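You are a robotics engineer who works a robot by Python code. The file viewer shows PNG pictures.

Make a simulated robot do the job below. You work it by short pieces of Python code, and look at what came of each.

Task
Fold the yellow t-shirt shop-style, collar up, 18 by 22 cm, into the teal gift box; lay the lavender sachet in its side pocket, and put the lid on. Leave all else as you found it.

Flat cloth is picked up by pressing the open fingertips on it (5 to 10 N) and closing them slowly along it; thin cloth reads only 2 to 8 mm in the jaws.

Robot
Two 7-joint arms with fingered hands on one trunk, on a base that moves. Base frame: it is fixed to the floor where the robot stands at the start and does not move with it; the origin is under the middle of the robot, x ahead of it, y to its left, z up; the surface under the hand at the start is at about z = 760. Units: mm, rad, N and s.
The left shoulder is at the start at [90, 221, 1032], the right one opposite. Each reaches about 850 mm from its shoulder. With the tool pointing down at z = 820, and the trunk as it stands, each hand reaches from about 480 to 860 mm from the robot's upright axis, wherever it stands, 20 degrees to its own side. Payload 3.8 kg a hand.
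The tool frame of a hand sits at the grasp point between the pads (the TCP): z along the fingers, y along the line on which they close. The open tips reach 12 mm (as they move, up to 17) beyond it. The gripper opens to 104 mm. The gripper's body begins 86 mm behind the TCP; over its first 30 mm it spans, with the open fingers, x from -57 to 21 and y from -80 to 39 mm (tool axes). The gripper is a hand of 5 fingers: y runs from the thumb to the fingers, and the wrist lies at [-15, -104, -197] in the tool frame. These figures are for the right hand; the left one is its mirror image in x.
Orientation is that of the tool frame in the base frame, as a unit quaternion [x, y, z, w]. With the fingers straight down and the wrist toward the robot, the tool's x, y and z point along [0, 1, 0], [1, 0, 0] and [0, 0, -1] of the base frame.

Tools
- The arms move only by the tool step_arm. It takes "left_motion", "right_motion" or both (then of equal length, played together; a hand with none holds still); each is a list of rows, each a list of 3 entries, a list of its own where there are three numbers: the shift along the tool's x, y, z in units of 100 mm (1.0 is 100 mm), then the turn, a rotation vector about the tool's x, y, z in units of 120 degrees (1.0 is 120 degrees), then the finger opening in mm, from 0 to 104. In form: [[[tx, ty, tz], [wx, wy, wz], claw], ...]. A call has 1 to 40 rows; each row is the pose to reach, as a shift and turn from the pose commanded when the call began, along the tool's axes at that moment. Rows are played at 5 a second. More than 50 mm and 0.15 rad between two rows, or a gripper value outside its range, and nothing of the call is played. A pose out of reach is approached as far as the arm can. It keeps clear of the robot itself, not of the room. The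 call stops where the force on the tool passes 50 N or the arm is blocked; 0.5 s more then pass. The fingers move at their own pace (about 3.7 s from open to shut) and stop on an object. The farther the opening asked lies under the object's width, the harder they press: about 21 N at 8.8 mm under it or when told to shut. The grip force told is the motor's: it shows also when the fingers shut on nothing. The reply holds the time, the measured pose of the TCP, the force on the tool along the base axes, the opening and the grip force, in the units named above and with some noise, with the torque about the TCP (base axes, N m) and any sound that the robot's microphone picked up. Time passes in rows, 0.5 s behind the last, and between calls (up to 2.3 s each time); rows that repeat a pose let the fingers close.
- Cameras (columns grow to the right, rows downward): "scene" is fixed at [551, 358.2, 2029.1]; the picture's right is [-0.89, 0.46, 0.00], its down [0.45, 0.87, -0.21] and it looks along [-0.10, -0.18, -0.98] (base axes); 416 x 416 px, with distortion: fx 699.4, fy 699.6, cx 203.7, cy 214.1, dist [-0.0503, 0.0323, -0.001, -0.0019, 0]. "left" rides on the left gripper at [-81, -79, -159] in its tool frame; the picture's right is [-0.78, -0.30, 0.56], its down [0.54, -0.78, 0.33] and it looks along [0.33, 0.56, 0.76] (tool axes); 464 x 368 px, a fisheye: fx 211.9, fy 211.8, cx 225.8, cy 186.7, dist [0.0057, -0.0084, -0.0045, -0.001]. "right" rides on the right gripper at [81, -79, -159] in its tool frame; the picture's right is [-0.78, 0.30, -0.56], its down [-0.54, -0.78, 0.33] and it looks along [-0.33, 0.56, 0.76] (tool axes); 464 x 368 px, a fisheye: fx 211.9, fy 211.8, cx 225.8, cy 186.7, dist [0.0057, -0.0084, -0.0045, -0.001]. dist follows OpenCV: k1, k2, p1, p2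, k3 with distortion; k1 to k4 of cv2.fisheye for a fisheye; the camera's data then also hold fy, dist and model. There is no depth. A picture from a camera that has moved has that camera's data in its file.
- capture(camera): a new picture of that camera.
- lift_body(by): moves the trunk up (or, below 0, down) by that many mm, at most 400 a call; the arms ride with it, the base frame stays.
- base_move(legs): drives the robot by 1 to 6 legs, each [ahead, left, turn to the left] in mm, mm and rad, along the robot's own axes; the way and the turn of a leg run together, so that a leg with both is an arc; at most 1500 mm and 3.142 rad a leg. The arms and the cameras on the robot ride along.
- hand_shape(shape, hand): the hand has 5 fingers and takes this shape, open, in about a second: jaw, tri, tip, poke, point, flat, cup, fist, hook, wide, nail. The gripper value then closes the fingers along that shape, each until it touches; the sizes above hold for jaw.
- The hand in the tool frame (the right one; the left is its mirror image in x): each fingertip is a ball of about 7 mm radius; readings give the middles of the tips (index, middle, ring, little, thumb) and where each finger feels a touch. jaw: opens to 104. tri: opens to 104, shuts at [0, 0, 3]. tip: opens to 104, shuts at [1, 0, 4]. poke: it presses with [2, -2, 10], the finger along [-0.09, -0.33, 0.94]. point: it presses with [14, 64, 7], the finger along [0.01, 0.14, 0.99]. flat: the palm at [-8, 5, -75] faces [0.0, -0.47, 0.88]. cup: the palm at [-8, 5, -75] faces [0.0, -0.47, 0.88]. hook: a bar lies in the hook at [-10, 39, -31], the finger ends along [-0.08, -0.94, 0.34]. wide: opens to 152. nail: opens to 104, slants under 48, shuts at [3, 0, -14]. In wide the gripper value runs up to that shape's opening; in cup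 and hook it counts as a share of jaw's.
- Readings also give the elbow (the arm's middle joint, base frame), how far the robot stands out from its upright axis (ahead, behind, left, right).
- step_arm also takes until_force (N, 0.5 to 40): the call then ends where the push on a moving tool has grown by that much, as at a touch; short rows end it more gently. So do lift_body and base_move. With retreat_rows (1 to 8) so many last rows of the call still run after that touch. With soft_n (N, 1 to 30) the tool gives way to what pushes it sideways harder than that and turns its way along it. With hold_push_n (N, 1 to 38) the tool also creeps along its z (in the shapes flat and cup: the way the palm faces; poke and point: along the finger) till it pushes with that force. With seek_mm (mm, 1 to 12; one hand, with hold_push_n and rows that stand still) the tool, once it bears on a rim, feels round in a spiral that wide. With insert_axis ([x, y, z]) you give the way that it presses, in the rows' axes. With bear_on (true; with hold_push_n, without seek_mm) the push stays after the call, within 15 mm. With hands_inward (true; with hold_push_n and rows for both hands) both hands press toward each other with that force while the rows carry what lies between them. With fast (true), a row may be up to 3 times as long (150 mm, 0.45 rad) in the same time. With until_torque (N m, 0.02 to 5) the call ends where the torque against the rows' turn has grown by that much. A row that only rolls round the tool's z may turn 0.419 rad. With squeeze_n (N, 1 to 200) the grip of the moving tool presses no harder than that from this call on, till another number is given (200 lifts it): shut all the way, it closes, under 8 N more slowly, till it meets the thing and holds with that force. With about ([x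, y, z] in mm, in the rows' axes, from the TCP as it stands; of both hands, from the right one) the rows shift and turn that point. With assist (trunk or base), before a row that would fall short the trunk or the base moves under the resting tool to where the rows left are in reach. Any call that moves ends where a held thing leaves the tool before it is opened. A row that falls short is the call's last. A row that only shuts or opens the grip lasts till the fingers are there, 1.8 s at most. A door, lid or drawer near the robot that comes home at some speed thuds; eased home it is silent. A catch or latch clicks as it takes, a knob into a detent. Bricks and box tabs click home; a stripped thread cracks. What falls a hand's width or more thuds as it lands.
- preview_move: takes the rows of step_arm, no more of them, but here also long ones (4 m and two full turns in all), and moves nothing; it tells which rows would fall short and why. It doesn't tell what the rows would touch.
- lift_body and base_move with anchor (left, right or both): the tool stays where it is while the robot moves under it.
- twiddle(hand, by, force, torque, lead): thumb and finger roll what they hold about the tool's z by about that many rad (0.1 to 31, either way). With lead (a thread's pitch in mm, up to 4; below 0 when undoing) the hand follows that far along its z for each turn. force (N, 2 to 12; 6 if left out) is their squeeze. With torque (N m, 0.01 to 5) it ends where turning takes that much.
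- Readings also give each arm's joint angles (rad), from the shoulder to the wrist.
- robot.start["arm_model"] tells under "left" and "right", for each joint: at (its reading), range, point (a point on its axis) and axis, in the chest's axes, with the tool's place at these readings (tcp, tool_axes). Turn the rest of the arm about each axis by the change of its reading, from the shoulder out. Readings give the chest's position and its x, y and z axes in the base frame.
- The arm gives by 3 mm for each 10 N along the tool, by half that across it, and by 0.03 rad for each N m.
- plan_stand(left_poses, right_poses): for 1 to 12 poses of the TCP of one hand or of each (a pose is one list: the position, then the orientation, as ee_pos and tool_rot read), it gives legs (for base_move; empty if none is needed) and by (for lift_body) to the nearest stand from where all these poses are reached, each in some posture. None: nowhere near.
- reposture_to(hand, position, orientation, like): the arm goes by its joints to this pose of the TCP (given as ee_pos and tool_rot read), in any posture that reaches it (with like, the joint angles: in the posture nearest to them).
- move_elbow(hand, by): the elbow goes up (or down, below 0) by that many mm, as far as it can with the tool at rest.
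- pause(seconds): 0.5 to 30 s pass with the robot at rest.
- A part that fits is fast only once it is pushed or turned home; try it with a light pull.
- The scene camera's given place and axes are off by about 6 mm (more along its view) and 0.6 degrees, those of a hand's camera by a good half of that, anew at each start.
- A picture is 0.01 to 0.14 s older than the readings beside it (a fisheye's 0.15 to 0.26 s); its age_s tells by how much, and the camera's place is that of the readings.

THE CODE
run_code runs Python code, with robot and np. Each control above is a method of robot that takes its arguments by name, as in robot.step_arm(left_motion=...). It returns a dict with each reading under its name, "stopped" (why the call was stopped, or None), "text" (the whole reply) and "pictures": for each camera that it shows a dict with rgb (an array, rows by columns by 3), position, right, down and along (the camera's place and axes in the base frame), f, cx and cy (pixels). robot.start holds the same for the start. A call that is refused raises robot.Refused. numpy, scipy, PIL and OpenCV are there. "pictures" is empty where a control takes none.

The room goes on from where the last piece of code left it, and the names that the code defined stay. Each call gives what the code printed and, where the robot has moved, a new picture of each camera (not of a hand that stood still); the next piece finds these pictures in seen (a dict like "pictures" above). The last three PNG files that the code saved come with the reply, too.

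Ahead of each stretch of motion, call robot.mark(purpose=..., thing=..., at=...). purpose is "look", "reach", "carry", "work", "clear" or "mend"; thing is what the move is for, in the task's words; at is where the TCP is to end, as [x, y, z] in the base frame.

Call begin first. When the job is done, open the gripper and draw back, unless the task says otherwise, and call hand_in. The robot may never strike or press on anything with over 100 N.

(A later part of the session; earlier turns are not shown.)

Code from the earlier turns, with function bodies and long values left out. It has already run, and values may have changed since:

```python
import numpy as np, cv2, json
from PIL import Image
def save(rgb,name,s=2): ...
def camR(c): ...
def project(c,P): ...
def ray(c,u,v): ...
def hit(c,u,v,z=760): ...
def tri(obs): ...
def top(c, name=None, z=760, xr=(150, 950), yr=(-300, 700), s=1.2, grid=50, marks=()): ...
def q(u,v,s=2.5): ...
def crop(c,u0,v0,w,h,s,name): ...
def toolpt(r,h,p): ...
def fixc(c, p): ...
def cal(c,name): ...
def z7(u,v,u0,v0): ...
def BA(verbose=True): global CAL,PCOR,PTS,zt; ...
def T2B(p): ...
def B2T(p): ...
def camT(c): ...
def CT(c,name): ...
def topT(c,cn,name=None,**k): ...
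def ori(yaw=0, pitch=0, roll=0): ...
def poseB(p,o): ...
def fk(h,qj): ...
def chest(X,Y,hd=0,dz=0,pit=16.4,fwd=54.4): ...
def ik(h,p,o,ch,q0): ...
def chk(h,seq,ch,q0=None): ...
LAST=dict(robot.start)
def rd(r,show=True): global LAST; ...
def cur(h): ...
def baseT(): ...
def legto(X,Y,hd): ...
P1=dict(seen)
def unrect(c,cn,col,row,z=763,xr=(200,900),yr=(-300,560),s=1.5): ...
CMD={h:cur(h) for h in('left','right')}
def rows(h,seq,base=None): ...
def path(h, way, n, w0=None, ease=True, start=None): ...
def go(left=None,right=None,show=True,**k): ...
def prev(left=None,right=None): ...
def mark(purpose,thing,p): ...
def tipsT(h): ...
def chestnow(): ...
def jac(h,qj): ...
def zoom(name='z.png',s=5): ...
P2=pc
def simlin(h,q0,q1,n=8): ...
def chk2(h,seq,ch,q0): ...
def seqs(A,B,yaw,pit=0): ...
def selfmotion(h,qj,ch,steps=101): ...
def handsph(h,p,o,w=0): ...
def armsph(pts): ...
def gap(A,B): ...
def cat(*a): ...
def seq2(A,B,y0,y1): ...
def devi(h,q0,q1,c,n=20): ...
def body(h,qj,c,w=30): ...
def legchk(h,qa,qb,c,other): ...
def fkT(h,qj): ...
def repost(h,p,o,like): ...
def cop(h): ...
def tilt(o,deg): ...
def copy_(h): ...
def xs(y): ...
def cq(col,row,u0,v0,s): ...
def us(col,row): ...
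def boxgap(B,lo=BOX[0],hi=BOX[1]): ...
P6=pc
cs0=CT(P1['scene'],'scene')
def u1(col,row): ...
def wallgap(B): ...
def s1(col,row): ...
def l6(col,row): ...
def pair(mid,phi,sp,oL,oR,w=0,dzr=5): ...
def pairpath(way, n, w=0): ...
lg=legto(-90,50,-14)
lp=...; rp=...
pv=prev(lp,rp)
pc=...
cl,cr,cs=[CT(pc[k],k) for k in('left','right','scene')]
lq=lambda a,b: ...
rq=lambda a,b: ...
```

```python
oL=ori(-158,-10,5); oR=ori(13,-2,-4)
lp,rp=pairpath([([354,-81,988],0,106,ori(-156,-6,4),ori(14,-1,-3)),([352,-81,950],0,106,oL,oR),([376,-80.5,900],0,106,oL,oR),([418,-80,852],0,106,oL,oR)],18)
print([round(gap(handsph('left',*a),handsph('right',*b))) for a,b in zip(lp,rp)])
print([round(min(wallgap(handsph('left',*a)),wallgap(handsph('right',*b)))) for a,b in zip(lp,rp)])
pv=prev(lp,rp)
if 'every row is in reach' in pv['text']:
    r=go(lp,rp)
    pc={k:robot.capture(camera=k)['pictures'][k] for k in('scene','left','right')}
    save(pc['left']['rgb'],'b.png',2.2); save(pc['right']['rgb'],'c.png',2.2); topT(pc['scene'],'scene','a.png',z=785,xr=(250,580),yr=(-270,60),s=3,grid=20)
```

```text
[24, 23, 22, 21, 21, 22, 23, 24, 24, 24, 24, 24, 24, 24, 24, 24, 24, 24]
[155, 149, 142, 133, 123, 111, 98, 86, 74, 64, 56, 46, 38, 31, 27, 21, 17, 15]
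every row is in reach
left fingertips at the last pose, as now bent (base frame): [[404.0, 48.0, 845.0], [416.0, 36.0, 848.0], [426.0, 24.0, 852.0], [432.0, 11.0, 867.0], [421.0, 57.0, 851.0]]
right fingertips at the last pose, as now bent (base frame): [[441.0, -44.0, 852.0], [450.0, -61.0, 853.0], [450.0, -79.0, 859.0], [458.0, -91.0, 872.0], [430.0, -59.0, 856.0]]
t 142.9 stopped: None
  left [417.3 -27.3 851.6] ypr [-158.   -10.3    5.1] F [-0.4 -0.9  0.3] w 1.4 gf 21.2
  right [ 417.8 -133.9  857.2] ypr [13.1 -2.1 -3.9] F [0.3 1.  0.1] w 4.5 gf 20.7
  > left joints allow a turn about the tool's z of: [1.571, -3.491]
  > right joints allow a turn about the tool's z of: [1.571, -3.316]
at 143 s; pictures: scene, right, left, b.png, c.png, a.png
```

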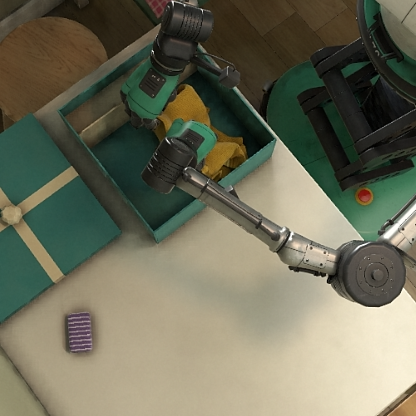

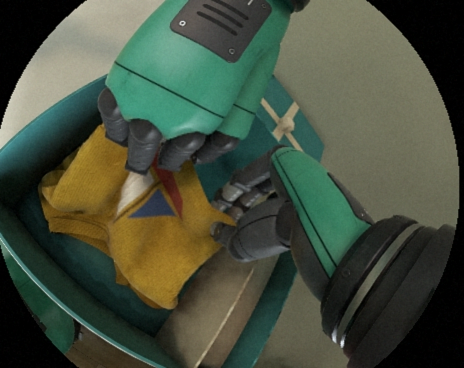

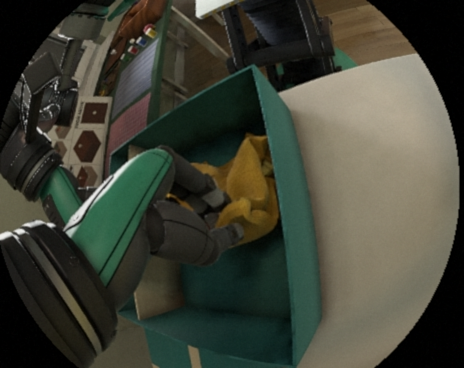

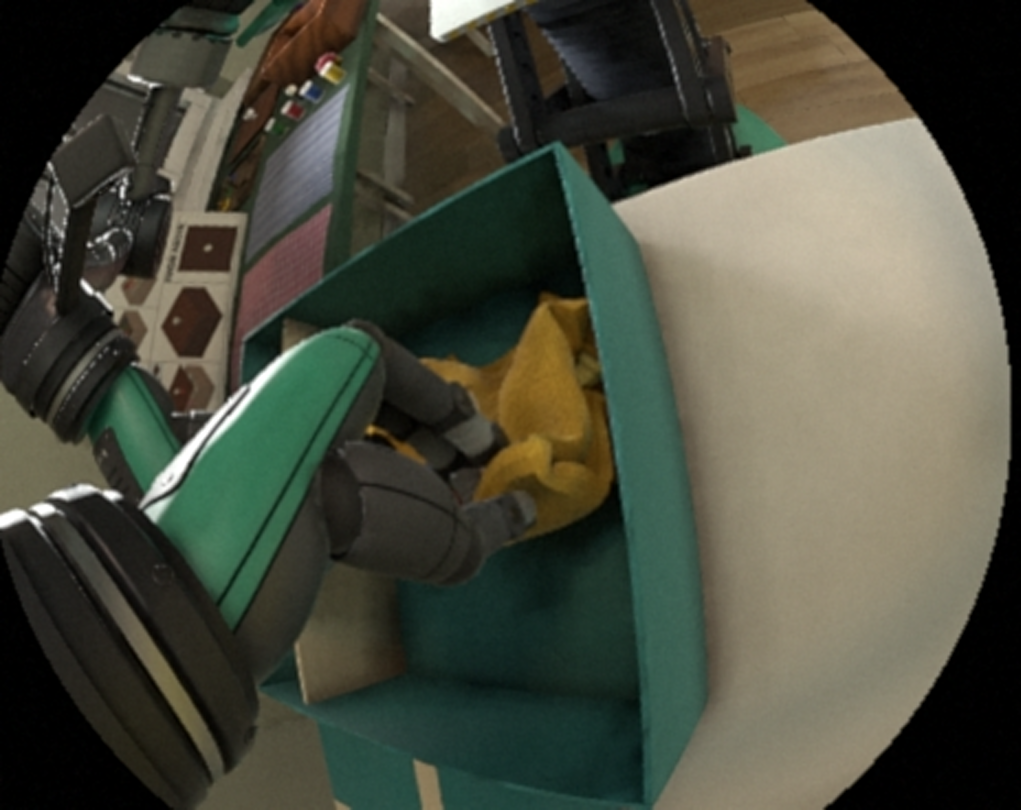

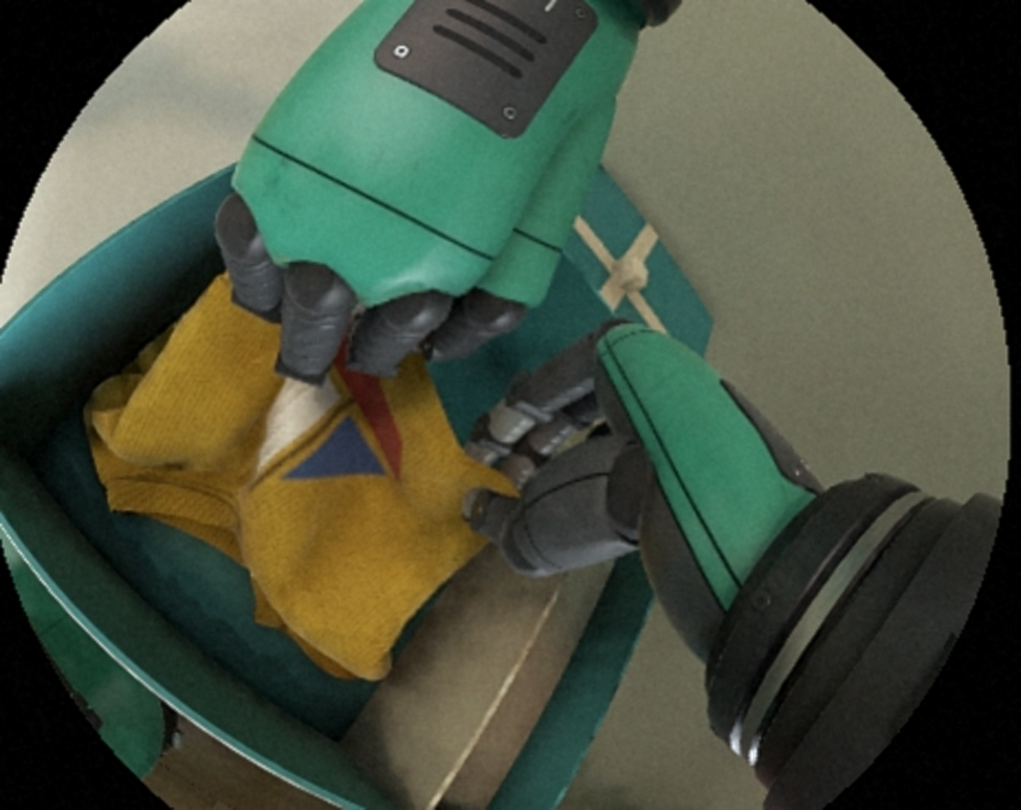

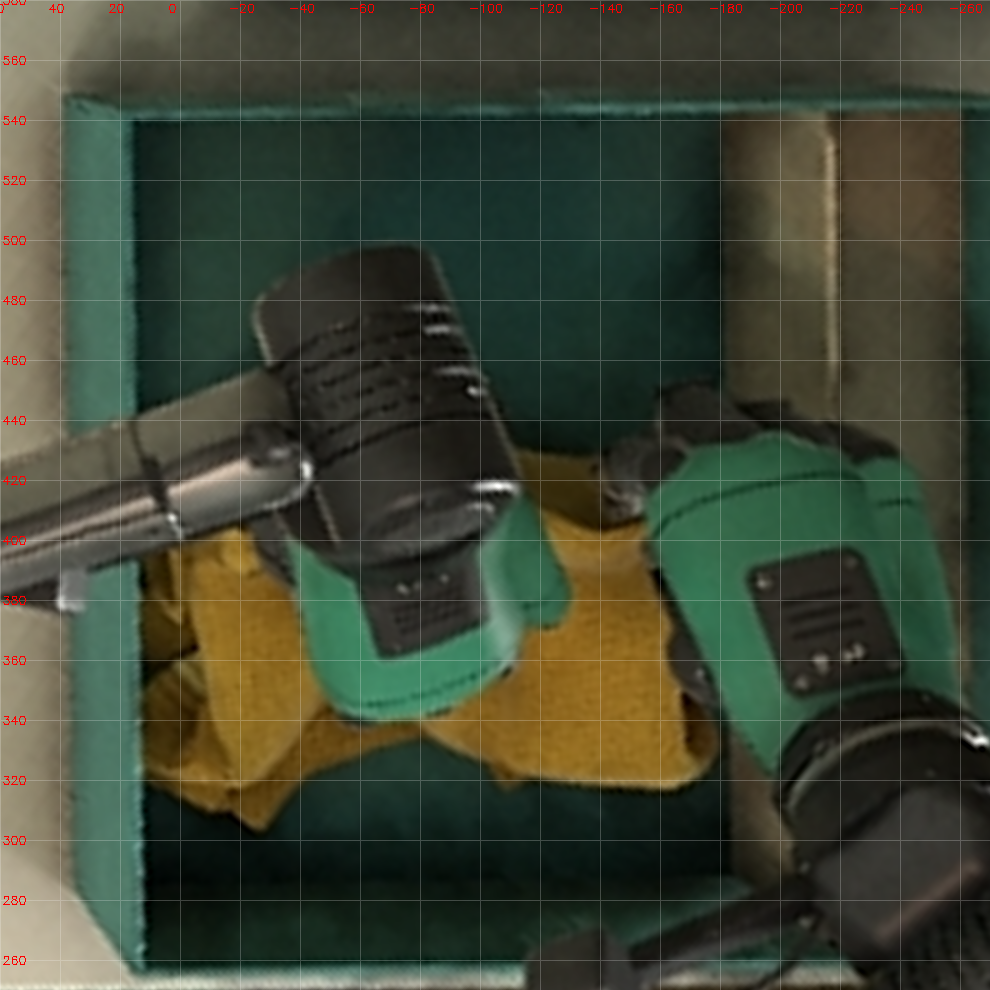

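```python
lp,rp=pairpath([([455,-80,843],0,106,oL,oR),([486,-80,828],0,106,oL,oR)],8)
print([round(min(wallgap(handsph('left',*a)),wallgap(handsph('right',*b)))) for a,b in zip(lp,rp)])
pv=prev(lp,rp)
if 'every row is in reach' in pv['text']:
    r=go(lp,rp)
    pc={k:robot.capture(camera=k)['pictures'][k] for k in('scene','left','right')}
    crop(pc['left'],150,60,200,220,4.5,'b.png'); crop(pc['right'],0,80,280,270,3.6,'c.png'); topT(pc['scene'],'scene','a.png',z=785,xr=(250,580),yr=(-270,60),s=3,grid=20)
```

```text
[14, 13, 12, 10, 9, 9, 9, 9]
every row is in reach
left fingertips at the last pose, as now bent (base frame): [[472.0, 61.0, 821.0], [483.0, 49.0, 825.0], [495.0, 38.0, 829.0], [500.0, 24.0, 843.0], [487.0, 69.0, 827.0]]
right fingertips at the last pose, as now bent (base frame): [[508.0, -31.0, 828.0], [517.0, -48.0, 830.0], [517.0, -66.0, 835.0], [525.0, -78.0, 848.0], [496.0, -46.0, 832.0]]
t 144.9 stopped: None
  left [485.  -27.6 827.8] ypr [-158.1  -10.1    5. ] F [-0.6 -1.5  0. ] w 1.4 gf 21.1
  right [ 486.4 -133.7  832.8] ypr [13.1 -2.1 -3.9] F [ 0.4  1.1 -0.1] w 4.5 gf 20.9
  > left joints allow a turn about the tool's z of: [1.396, -3.491]
  > right joints allow a turn about the tool's z of: [1.571, -1.92]
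at 145 s; pictures: scene, right, left, b.png, c.png, a.png
```

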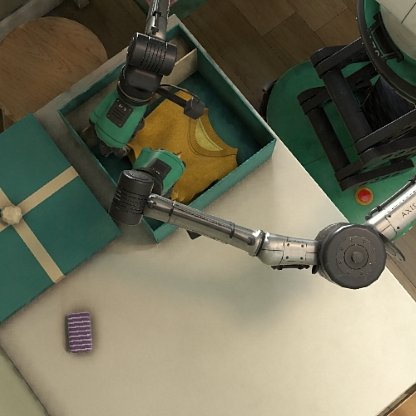

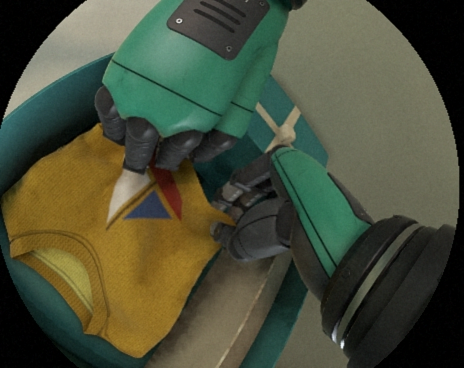

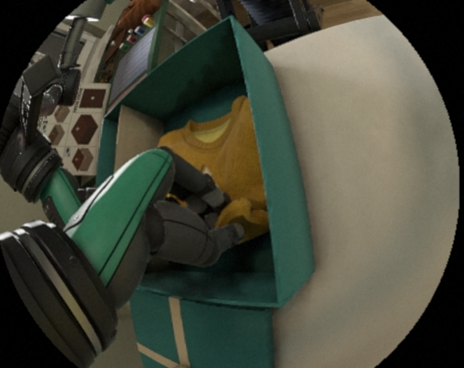

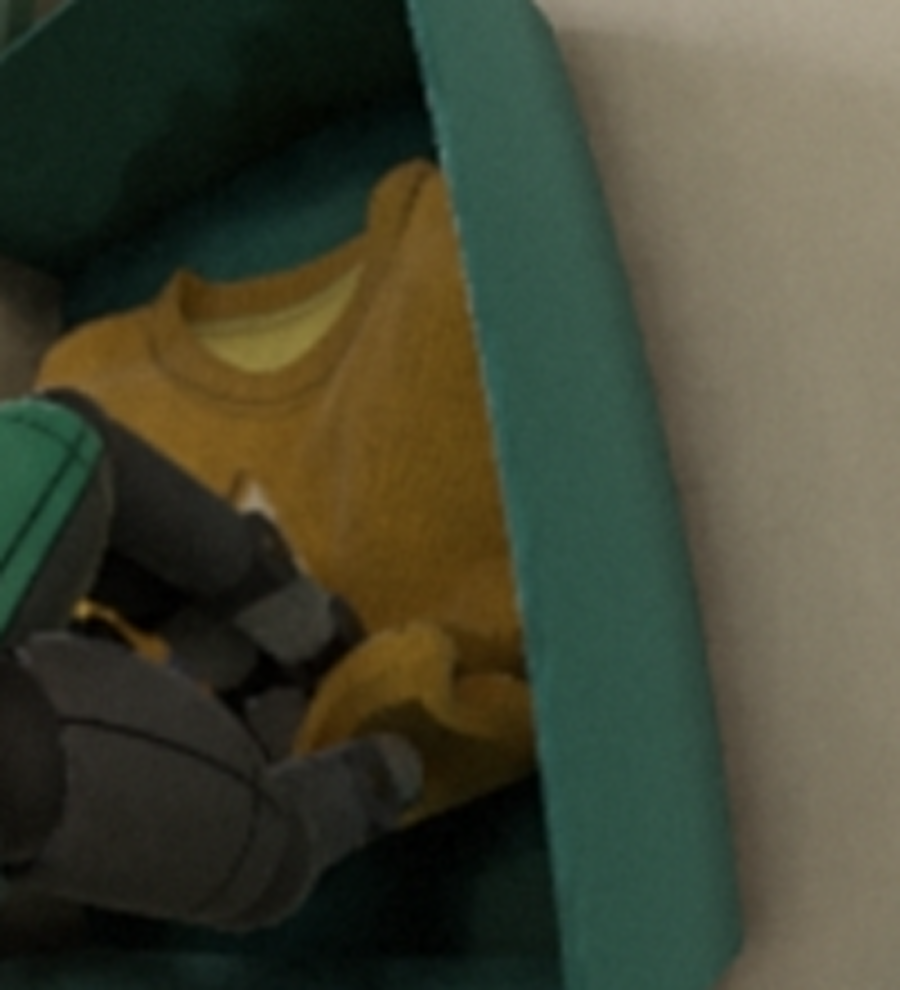

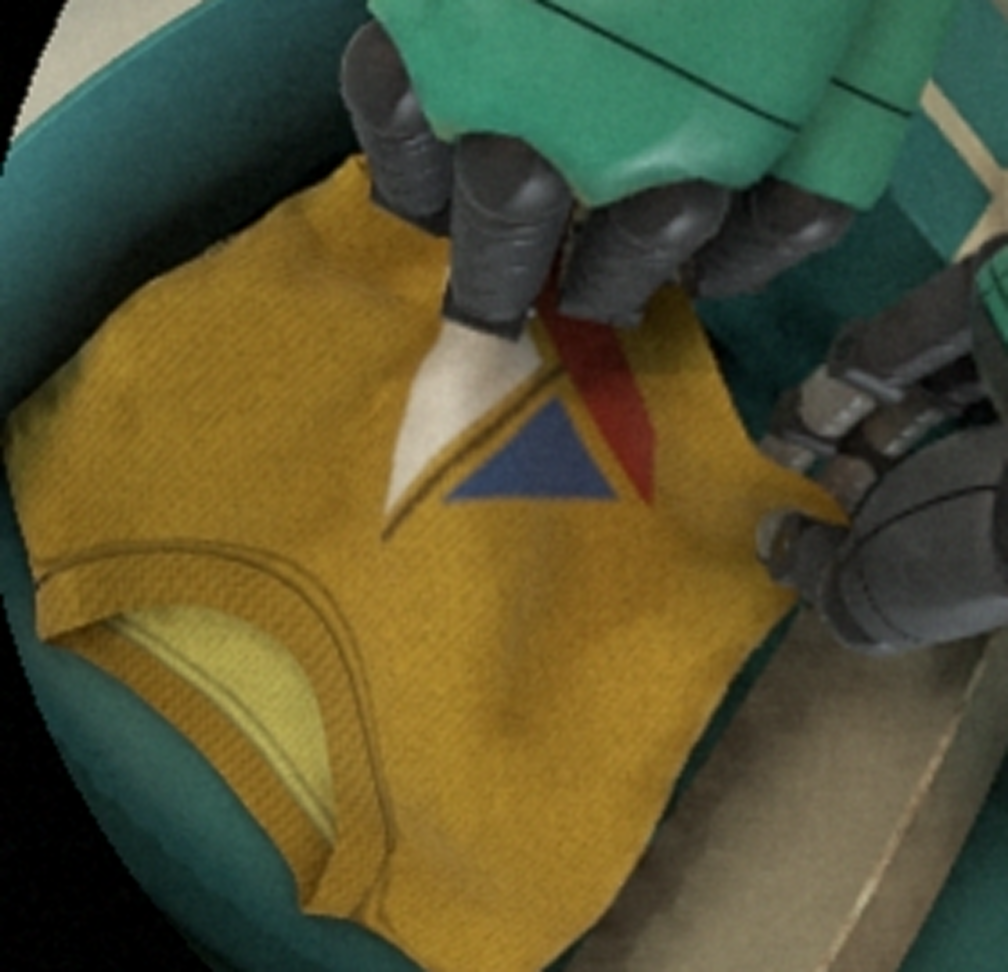

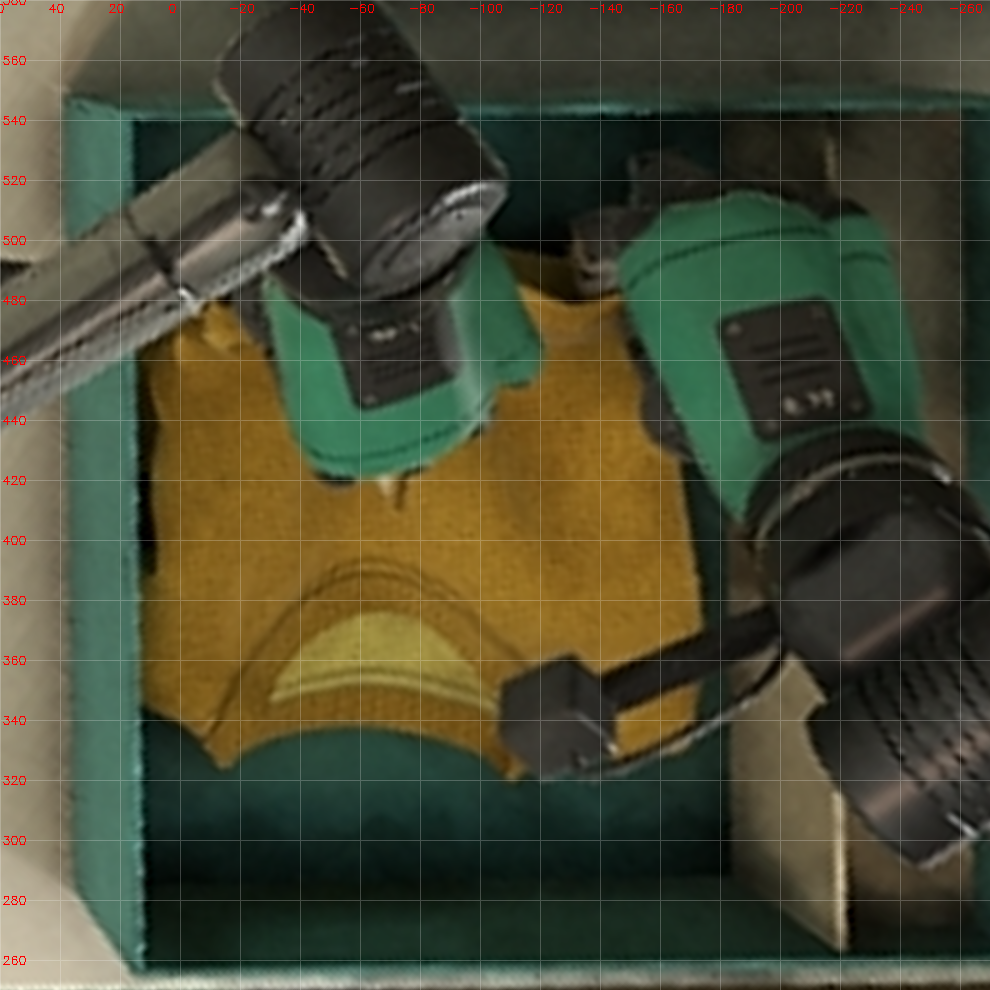

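```python
cl,cr,cs=[CT(pc[k],k) for k in('left','right','scene')]
print(np.round(cl['position']),np.round(cr['position']))
for p in[(535,770),(460,797),(405,826)]:
    print(p,[hit(cl,*cq(*p,150,60,4.5),z).round().tolist() for z in(770,785,800,815)])
def avg(k,n=6):
    cs_=[robot.capture(camera=k)['pictures'][k] for i in range(n)]; c=dict(cs_[-1]); c['rgb']=np.mean([x['rgb'] for x in cs_],0); return c
def gam(c,g=.6): d=dict(c); d['rgb']=(255*(np.clip(c['rgb'],0,255)/255)**g).astype(np.uint8); return d
La=gam(avg('left')); Ra=gam(avg('right'))
crop(La,190,160,110,120,8,'b.png'); crop(Ra,0,80,280,288,3.4,'c.png');
```

```text
[498.  78. 986.] [397. -64. 990.]
(535, 770) [[496.0, -13.0, 770.0], [496.0, -7.0, 785.0], [496.0, -0.0, 800.0], [497.0, 6.0, 815.0]]
(460, 797) [[501.0, -34.0, 770.0], [500.0, -27.0, 785.0], [500.0, -19.0, 800.0], [500.0, -11.0, 815.0]]
(405, 826) [[507.0, -51.0, 770.0], [506.0, -42.0, 785.0], [505.0, -33.0, 800.0], [505.0, -24.0, 815.0]]
at 145 s; pictures: b.png, c.png
```

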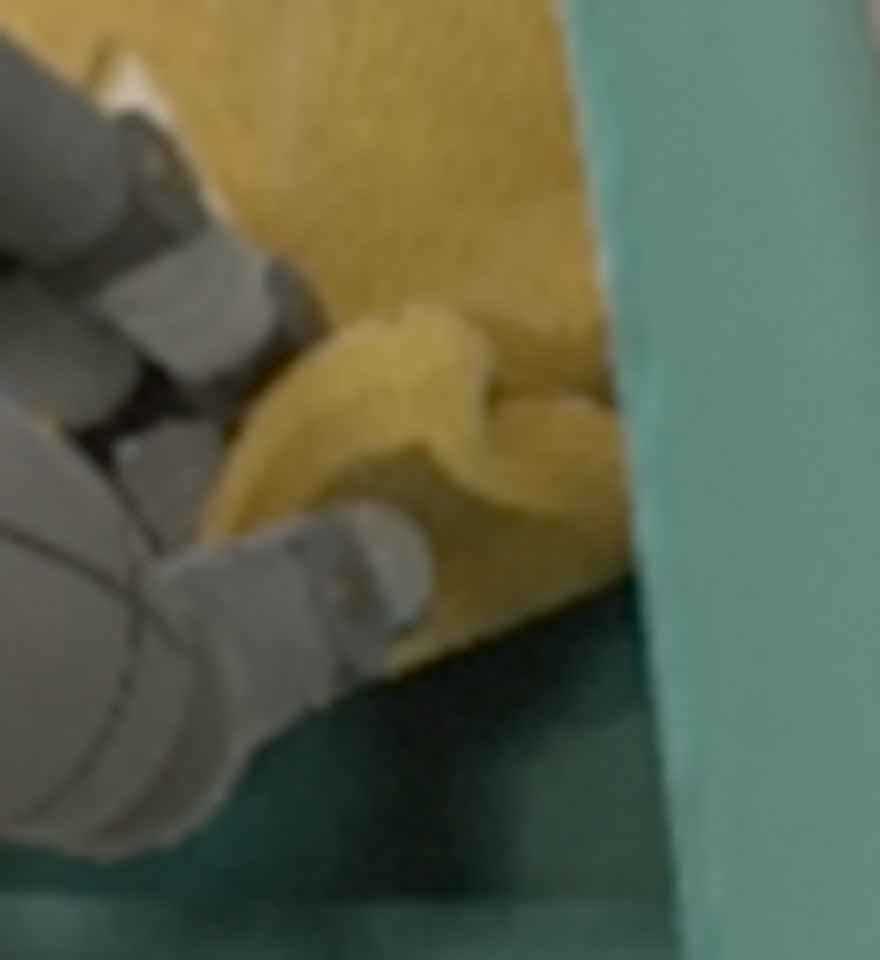

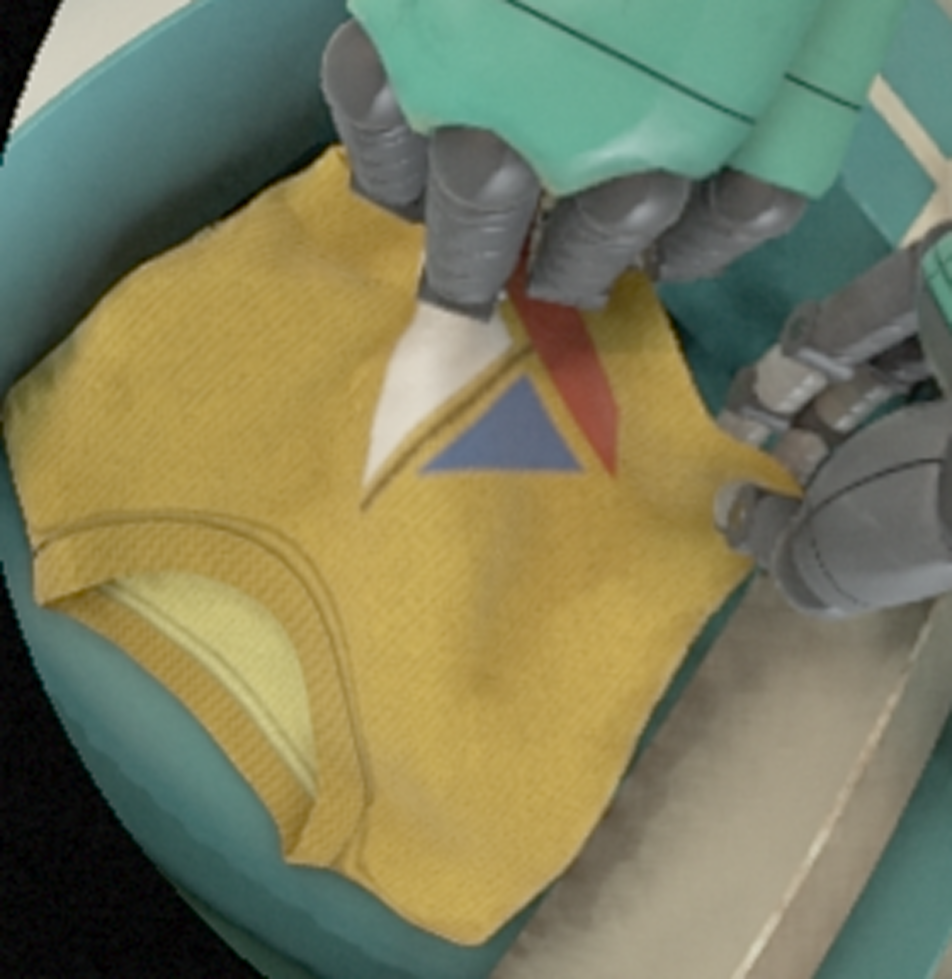

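```python
def relseq(oL2,oR2,X,z):
    lp,rp=pairpath([([X,-80,z],0,107,oL2,oR2)],4)
    a,b=lp[-1],rp[-1]
    for i in range(1,6):
        w=5.0*i
        lp.append((a[0]+[-1.2*i,0,0],oL2,w)); rp.append((b[0]+[-1.2*i,0,0],oR2,max(w,8)))
    l2=path('left',[(lp[-1][0]+[-2,-1,45],oL2,25),(lp[-1][0]+[-8,10,110],ori(-150,-5,3),25)],8,w0=25,start=lp[-1][:2])
    r2=path('right',[(rp[-1][0]+[-2,1,45],oR2,25),(rp[-1][0]+[-8,-8,110],ori(13,0,-2),25)],8,w0=25,start=rp[-1][:2])
    return lp+l2,rp+r2
for cfg in[(ori(-158,-10,5),ori(13,-2,-4),486,808),(ori(-158,-18,4),ori(13,2,-4),490,808),(ori(-158,-22,3),ori(14,4,-5),494,808),(ori(-156,-22,3),ori(16,0,-4),492,806)]:
    lp,rp=relseq(*cfg)
    print([round(wallgap(handsph('left',*a))) for a in lp],[round(wallgap(handsph('right',*a))) for a in rp],min(round(gap(handsph('left',*a),handsph('right',*b))) for a,b in zip(lp,rp)))
```

```text
[12, 10, 10, 10, 10, 11, 11, 11, 12, 12, 16, 27, 31, 39, 43, 48, 53] [9, 9, 9, 9, 10, 10, 11, 11, 11, 12, 13, 14, 24, 36, 47, 56, 63] 22
[12, 12, 12, 13, 13, 13, 14, 14, 14, 16, 24, 27, 34, 41, 45, 50, 53] [9, 9, 9, 9, 9, 10, 10, 10, 11, 12, 12, 14, 25, 36, 47, 56, 63] 21
[12, 12, 12, 12, 13, 13, 13, 14, 14, 17, 23, 27, 35, 42, 48, 51, 53] [9, 9, 9, 9, 10, 10, 10, 10, 9, 10, 10, 16, 26, 33, 44, 53, 60] 16
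[13, 13, 14, 15, 15, 15, 16, 16, 16, 18, 25, 28, 36, 42, 46, 49, 51] [9, 10, 9, 7, 7, 8, 8, 9, 8, 9, 9, 13, 24, 33, 43, 53, 60] 16
at 145 s; pictures: none, as the robot has not moved
```

```python
lp,rp=relseq(ori(-158,-18,4),ori(13,2,-4),490,808)
pv=prev(lp,rp)
if 'every row is in reach' in pv['text']:
    mark('carry','folded t-shirt',[490,-80,808])
    r=go(lp[:4],rp[:4])
    if r['stopped'] is None:
        mark('clear','folded t-shirt',lp[-1][0])
        r=go(lp[4:],rp[4:])
    pc={k:robot.capture(camera=k)['pictures'][k] for k in('scene','left','right')}
    save(gam(pc['left'],.7)['rgb'],'b.png',2.2); save(gam(pc['right'],.7)['rgb'],'c.png',2.2); topT(pc['scene'],'scene','a.png',z=785,xr=(250,580),yr=(-270,60),s=3,grid=20)
```

```text
every row is in reach
left fingertips at the last pose, as now bent (base frame): [[460.0, 68.0, 912.0], [473.0, 57.0, 915.0], [487.0, 48.0, 918.0], [495.0, 36.0, 932.0], [474.0, 78.0, 916.0]]
right fingertips at the last pose, as now bent (base frame): [[500.0, -41.0, 919.0], [509.0, -58.0, 920.0], [509.0, -76.0, 924.0], [517.0, -89.0, 937.0], [488.0, -56.0, 922.0]]
t 146.5 stopped: None
  left [489.1 -26.8 808.6] ypr [-158.   -18.     4.4] F [-0.9 -1.4  0.4] w 0.7 gf 20.4
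  right [ 490.1 -134.   813.1] ypr [13.1  1.9 -4. ] F [0.5 1.2 0.1] w 4.5 gf 20.7
  > left joints allow a turn about the tool's z of: [1.396, -3.491]
  > right joints allow a turn about the tool's z of: [1.396, -2.094]
t 149.9 stopped: None
  left [475.4 -17.  917.8] ypr [-150.    -4.8    3. ] F [0.2 0.2 0.2] w 25.2 gf 0.2
  right [ 476.3 -142.6  923.6] ypr [13.1  0.2 -2. ] F [0.  0.2 0.2] w 24.5 gf 0.0
  > left joints allow a turn about the tool's z of: [1.222, -3.665]
  > right joints allow a turn about the tool's z of: [1.92, -1.92]
at 150 s; pictures: scene, right, left, b.png, c.png, a.png
```

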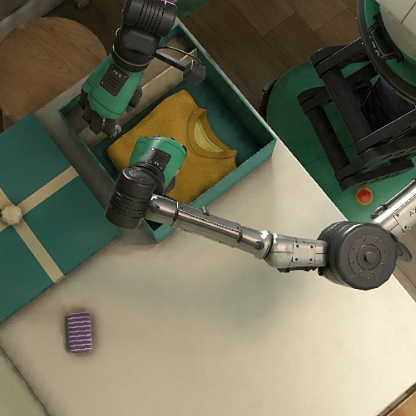

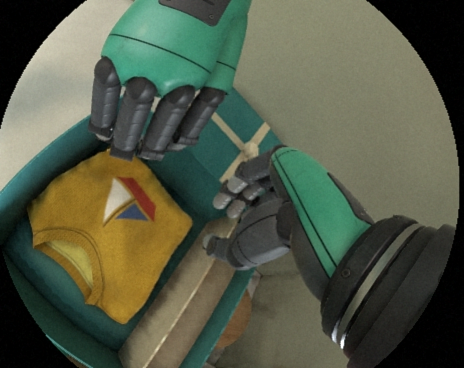

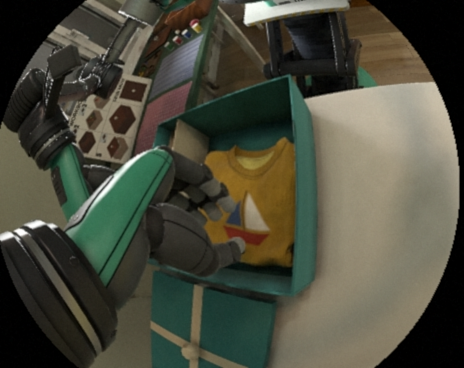

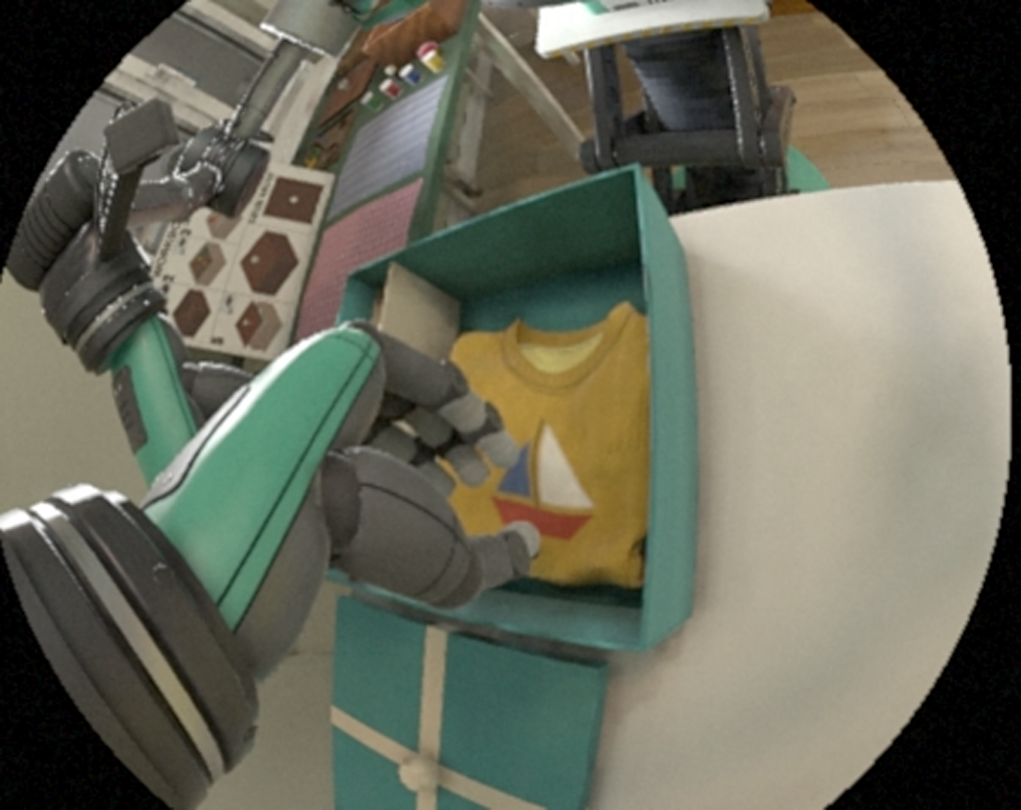

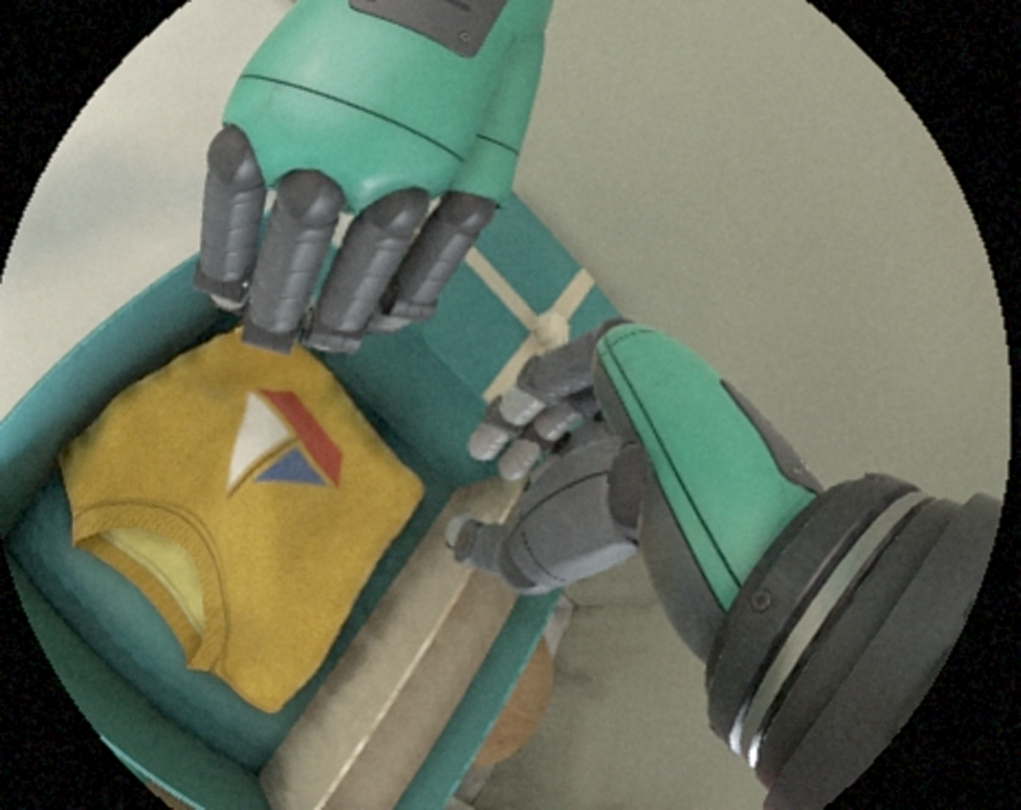

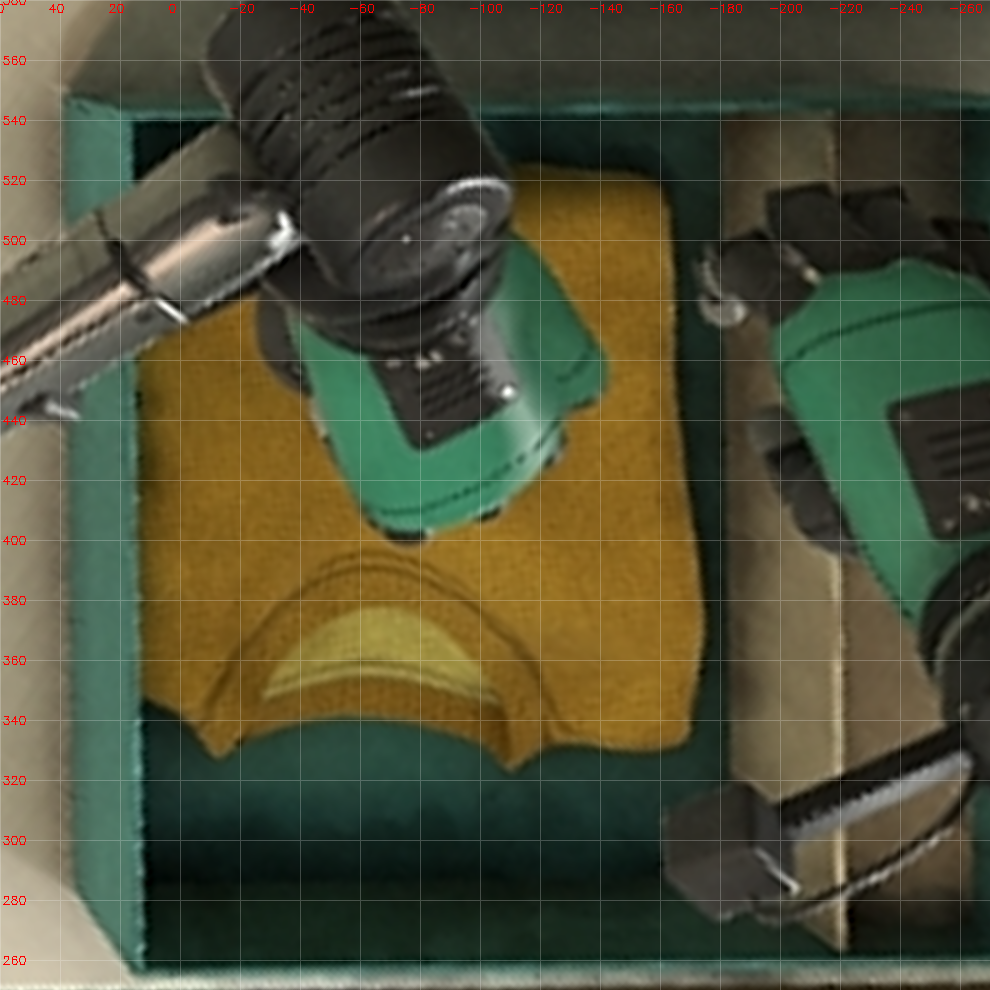

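```python
P7={k:avg(k,5) for k in('scene','left','right')}
crop(gam(P7['left'],.7),190,110,130,180,6,'b.png'); crop(gam(P7['right'],.7),10,130,200,210,5,'c.png')
cl,cr,cs=[CT(P7[k],k) for k in('left','right','scene')]
def us(col,row): return unrect(P7['scene'],'scene',col,row,z=785,xr=(250,580),yr=(-270,60),s=3)
for n,o in {'mast top':[(cl,*l6(543,421)),(cr,*l6(229,497))],'hull L':[(cl,*l6(592,515)),(cr,*l6(261,390))],'hull R':[(cl,*l6(493,497)),(cr,*l6(339,487))],
 'white corner':[(cl,*l6(594,505)),(cr,*l6(252,392))],'collar R':[(cl,*l6(518,319)),(cr,*l6(190,668)),(cs,*us(511,771))],'collar L':[(cl,*l6(613,308)),(cr,*l6(74,543)),(cs,*us(218,759))],
 'shoulder R':[(cl,*l6(455,342)),(cr,*l6(275,712)),(cs,*us(688,745))],'fold R':[(cr,*l6(422,487)),(cs,*us(668,182))],'neck front':[(cl,*l6(552,373)),(cr,*l6(192,562)),(cs,*us(375,606))]}.items():
    print(n,tri(o))
```

```text
mast top (array([420.6, -65.2, 806.6]), [[-1.0, 1.5], [-2.1, 0.4]])
hull L (array([483.3, -31.5, 796.6]), [[-1.7, 2.2], [-2.7, 0.5]])
hull R (array([ 473.5, -109.3,  798.9]), [[-1.9, 2.0], [-3.1, 0.8]])
white corner (array([477. , -29.1, 799.6]), [[-1.7, 2.2], [-2.7, 0.5]])
collar R (array([ 322.9, -111.8,  776.8]), [[-1.1, 1.5], [-2.5, 1.7], [-0.4, 1.0]])
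collar L (array([332.3, -15.2, 790.1]), [[2.1, -1.7], [-0.8, 1.0], [-3.0, -0.1]])
shoulder R (array([ 336.1, -167.3,  789.2]), [[-0.4, 0.1], [-1.4, 2.0], [-1.3, 1.4]])
fold R (array([ 519.9, -157.2,  796.6]), [[1.0, 0.5], [0.6, 0.7]])
neck front (array([377.8, -70.7, 782.2]), [[0.6, 1.4], [-3.5, -0.7], [-1.8, -1.8]])
at 150 s; pictures: b.png, c.png
```

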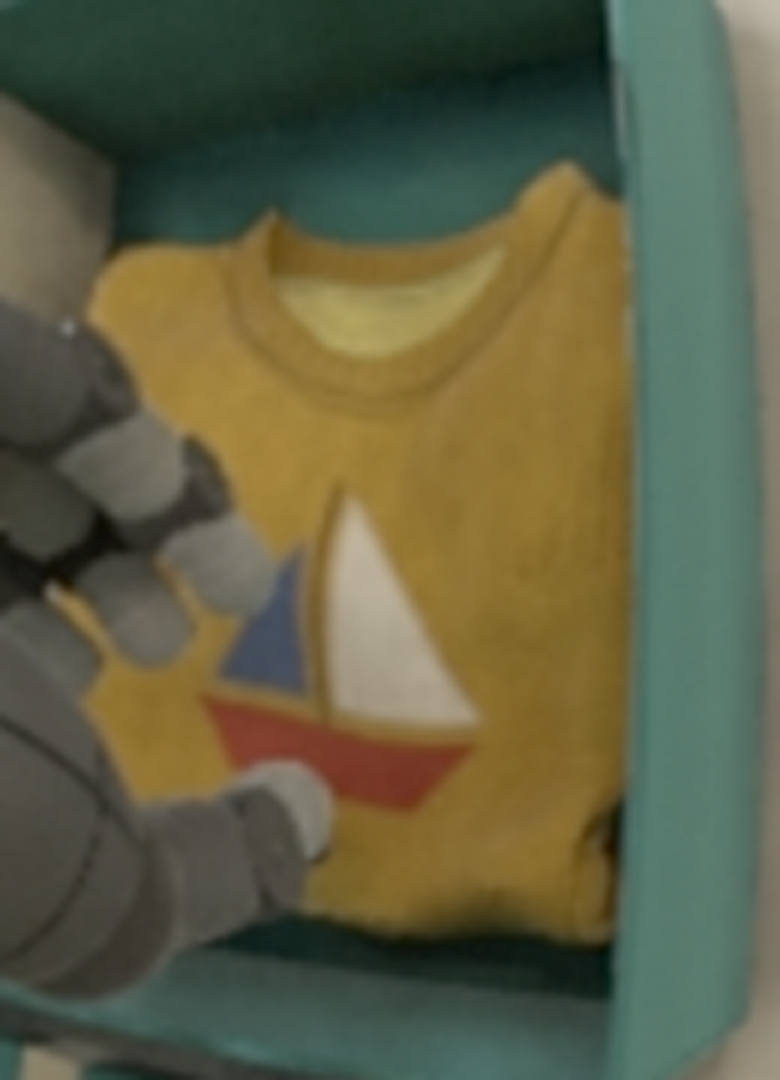

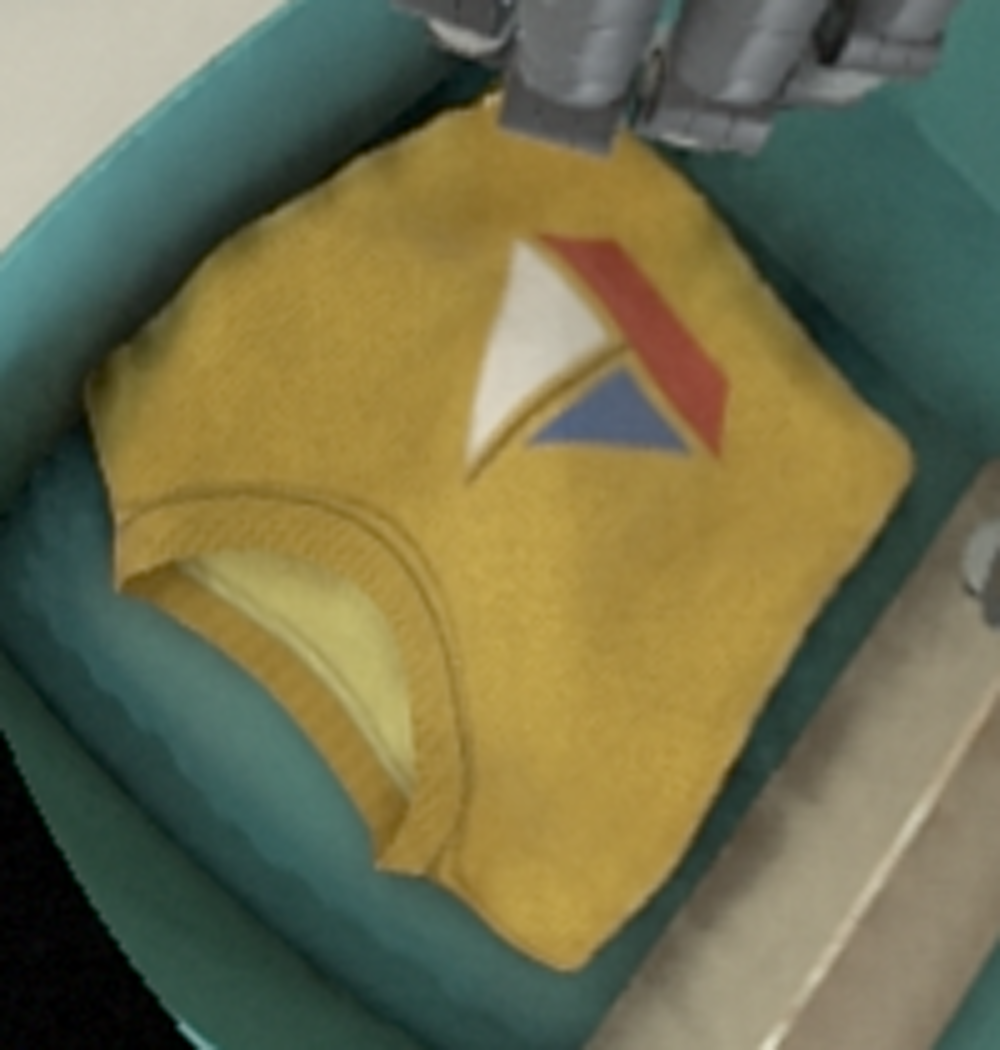

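```python
def zat(c,uv,xy):
    r_=ray(c,*uv); p=np.array(c['position']); t=(np.array(xy)-p[:2])@r_[:2]/(r_[:2]@r_[:2]); return (p+t*r_).round(1)
print('pocket floor NR',zat(cs0,s1(555,140),hit(cs0,*s1(555,99),865)[:2]))
print('pocket floor along right wall',[hit(cs0,*s1(330,300),z).round().tolist() for z in(765,800,820)],hit(cs0,*s1(316,270),865).round())
Sa=gam(P7['scene'],.8)
a=topT(Sa,'scene',z=778,xr=(700,810),yr=(20,130),s=6,grid=10)
b=topT(gam(P2['right'],.8),'right',z=783,xr=(700,810),yr=(20,130),s=6,grid=10)
Image.fromarray(np.hstack([a,b])).save('a.png')
crop(gam(P6['left'],.7),150,20,240,200,4,'b.png')
topT(gam(P1['scene'],.7),'scene','c.png',z=865,xr=(250,580),yr=(-280,-130),s=3.2,grid=10);
```

```text
pocket floor NR [ 283.8 -247.   824.4]
pocket floor along right wall [[405.0, -271.0, 765.0], [410.0, -256.0, 800.0], [413.0, -248.0, 820.0]] [ 417. -245.  865.]
at 150 s; pictures: a.png, b.png, c.png
```

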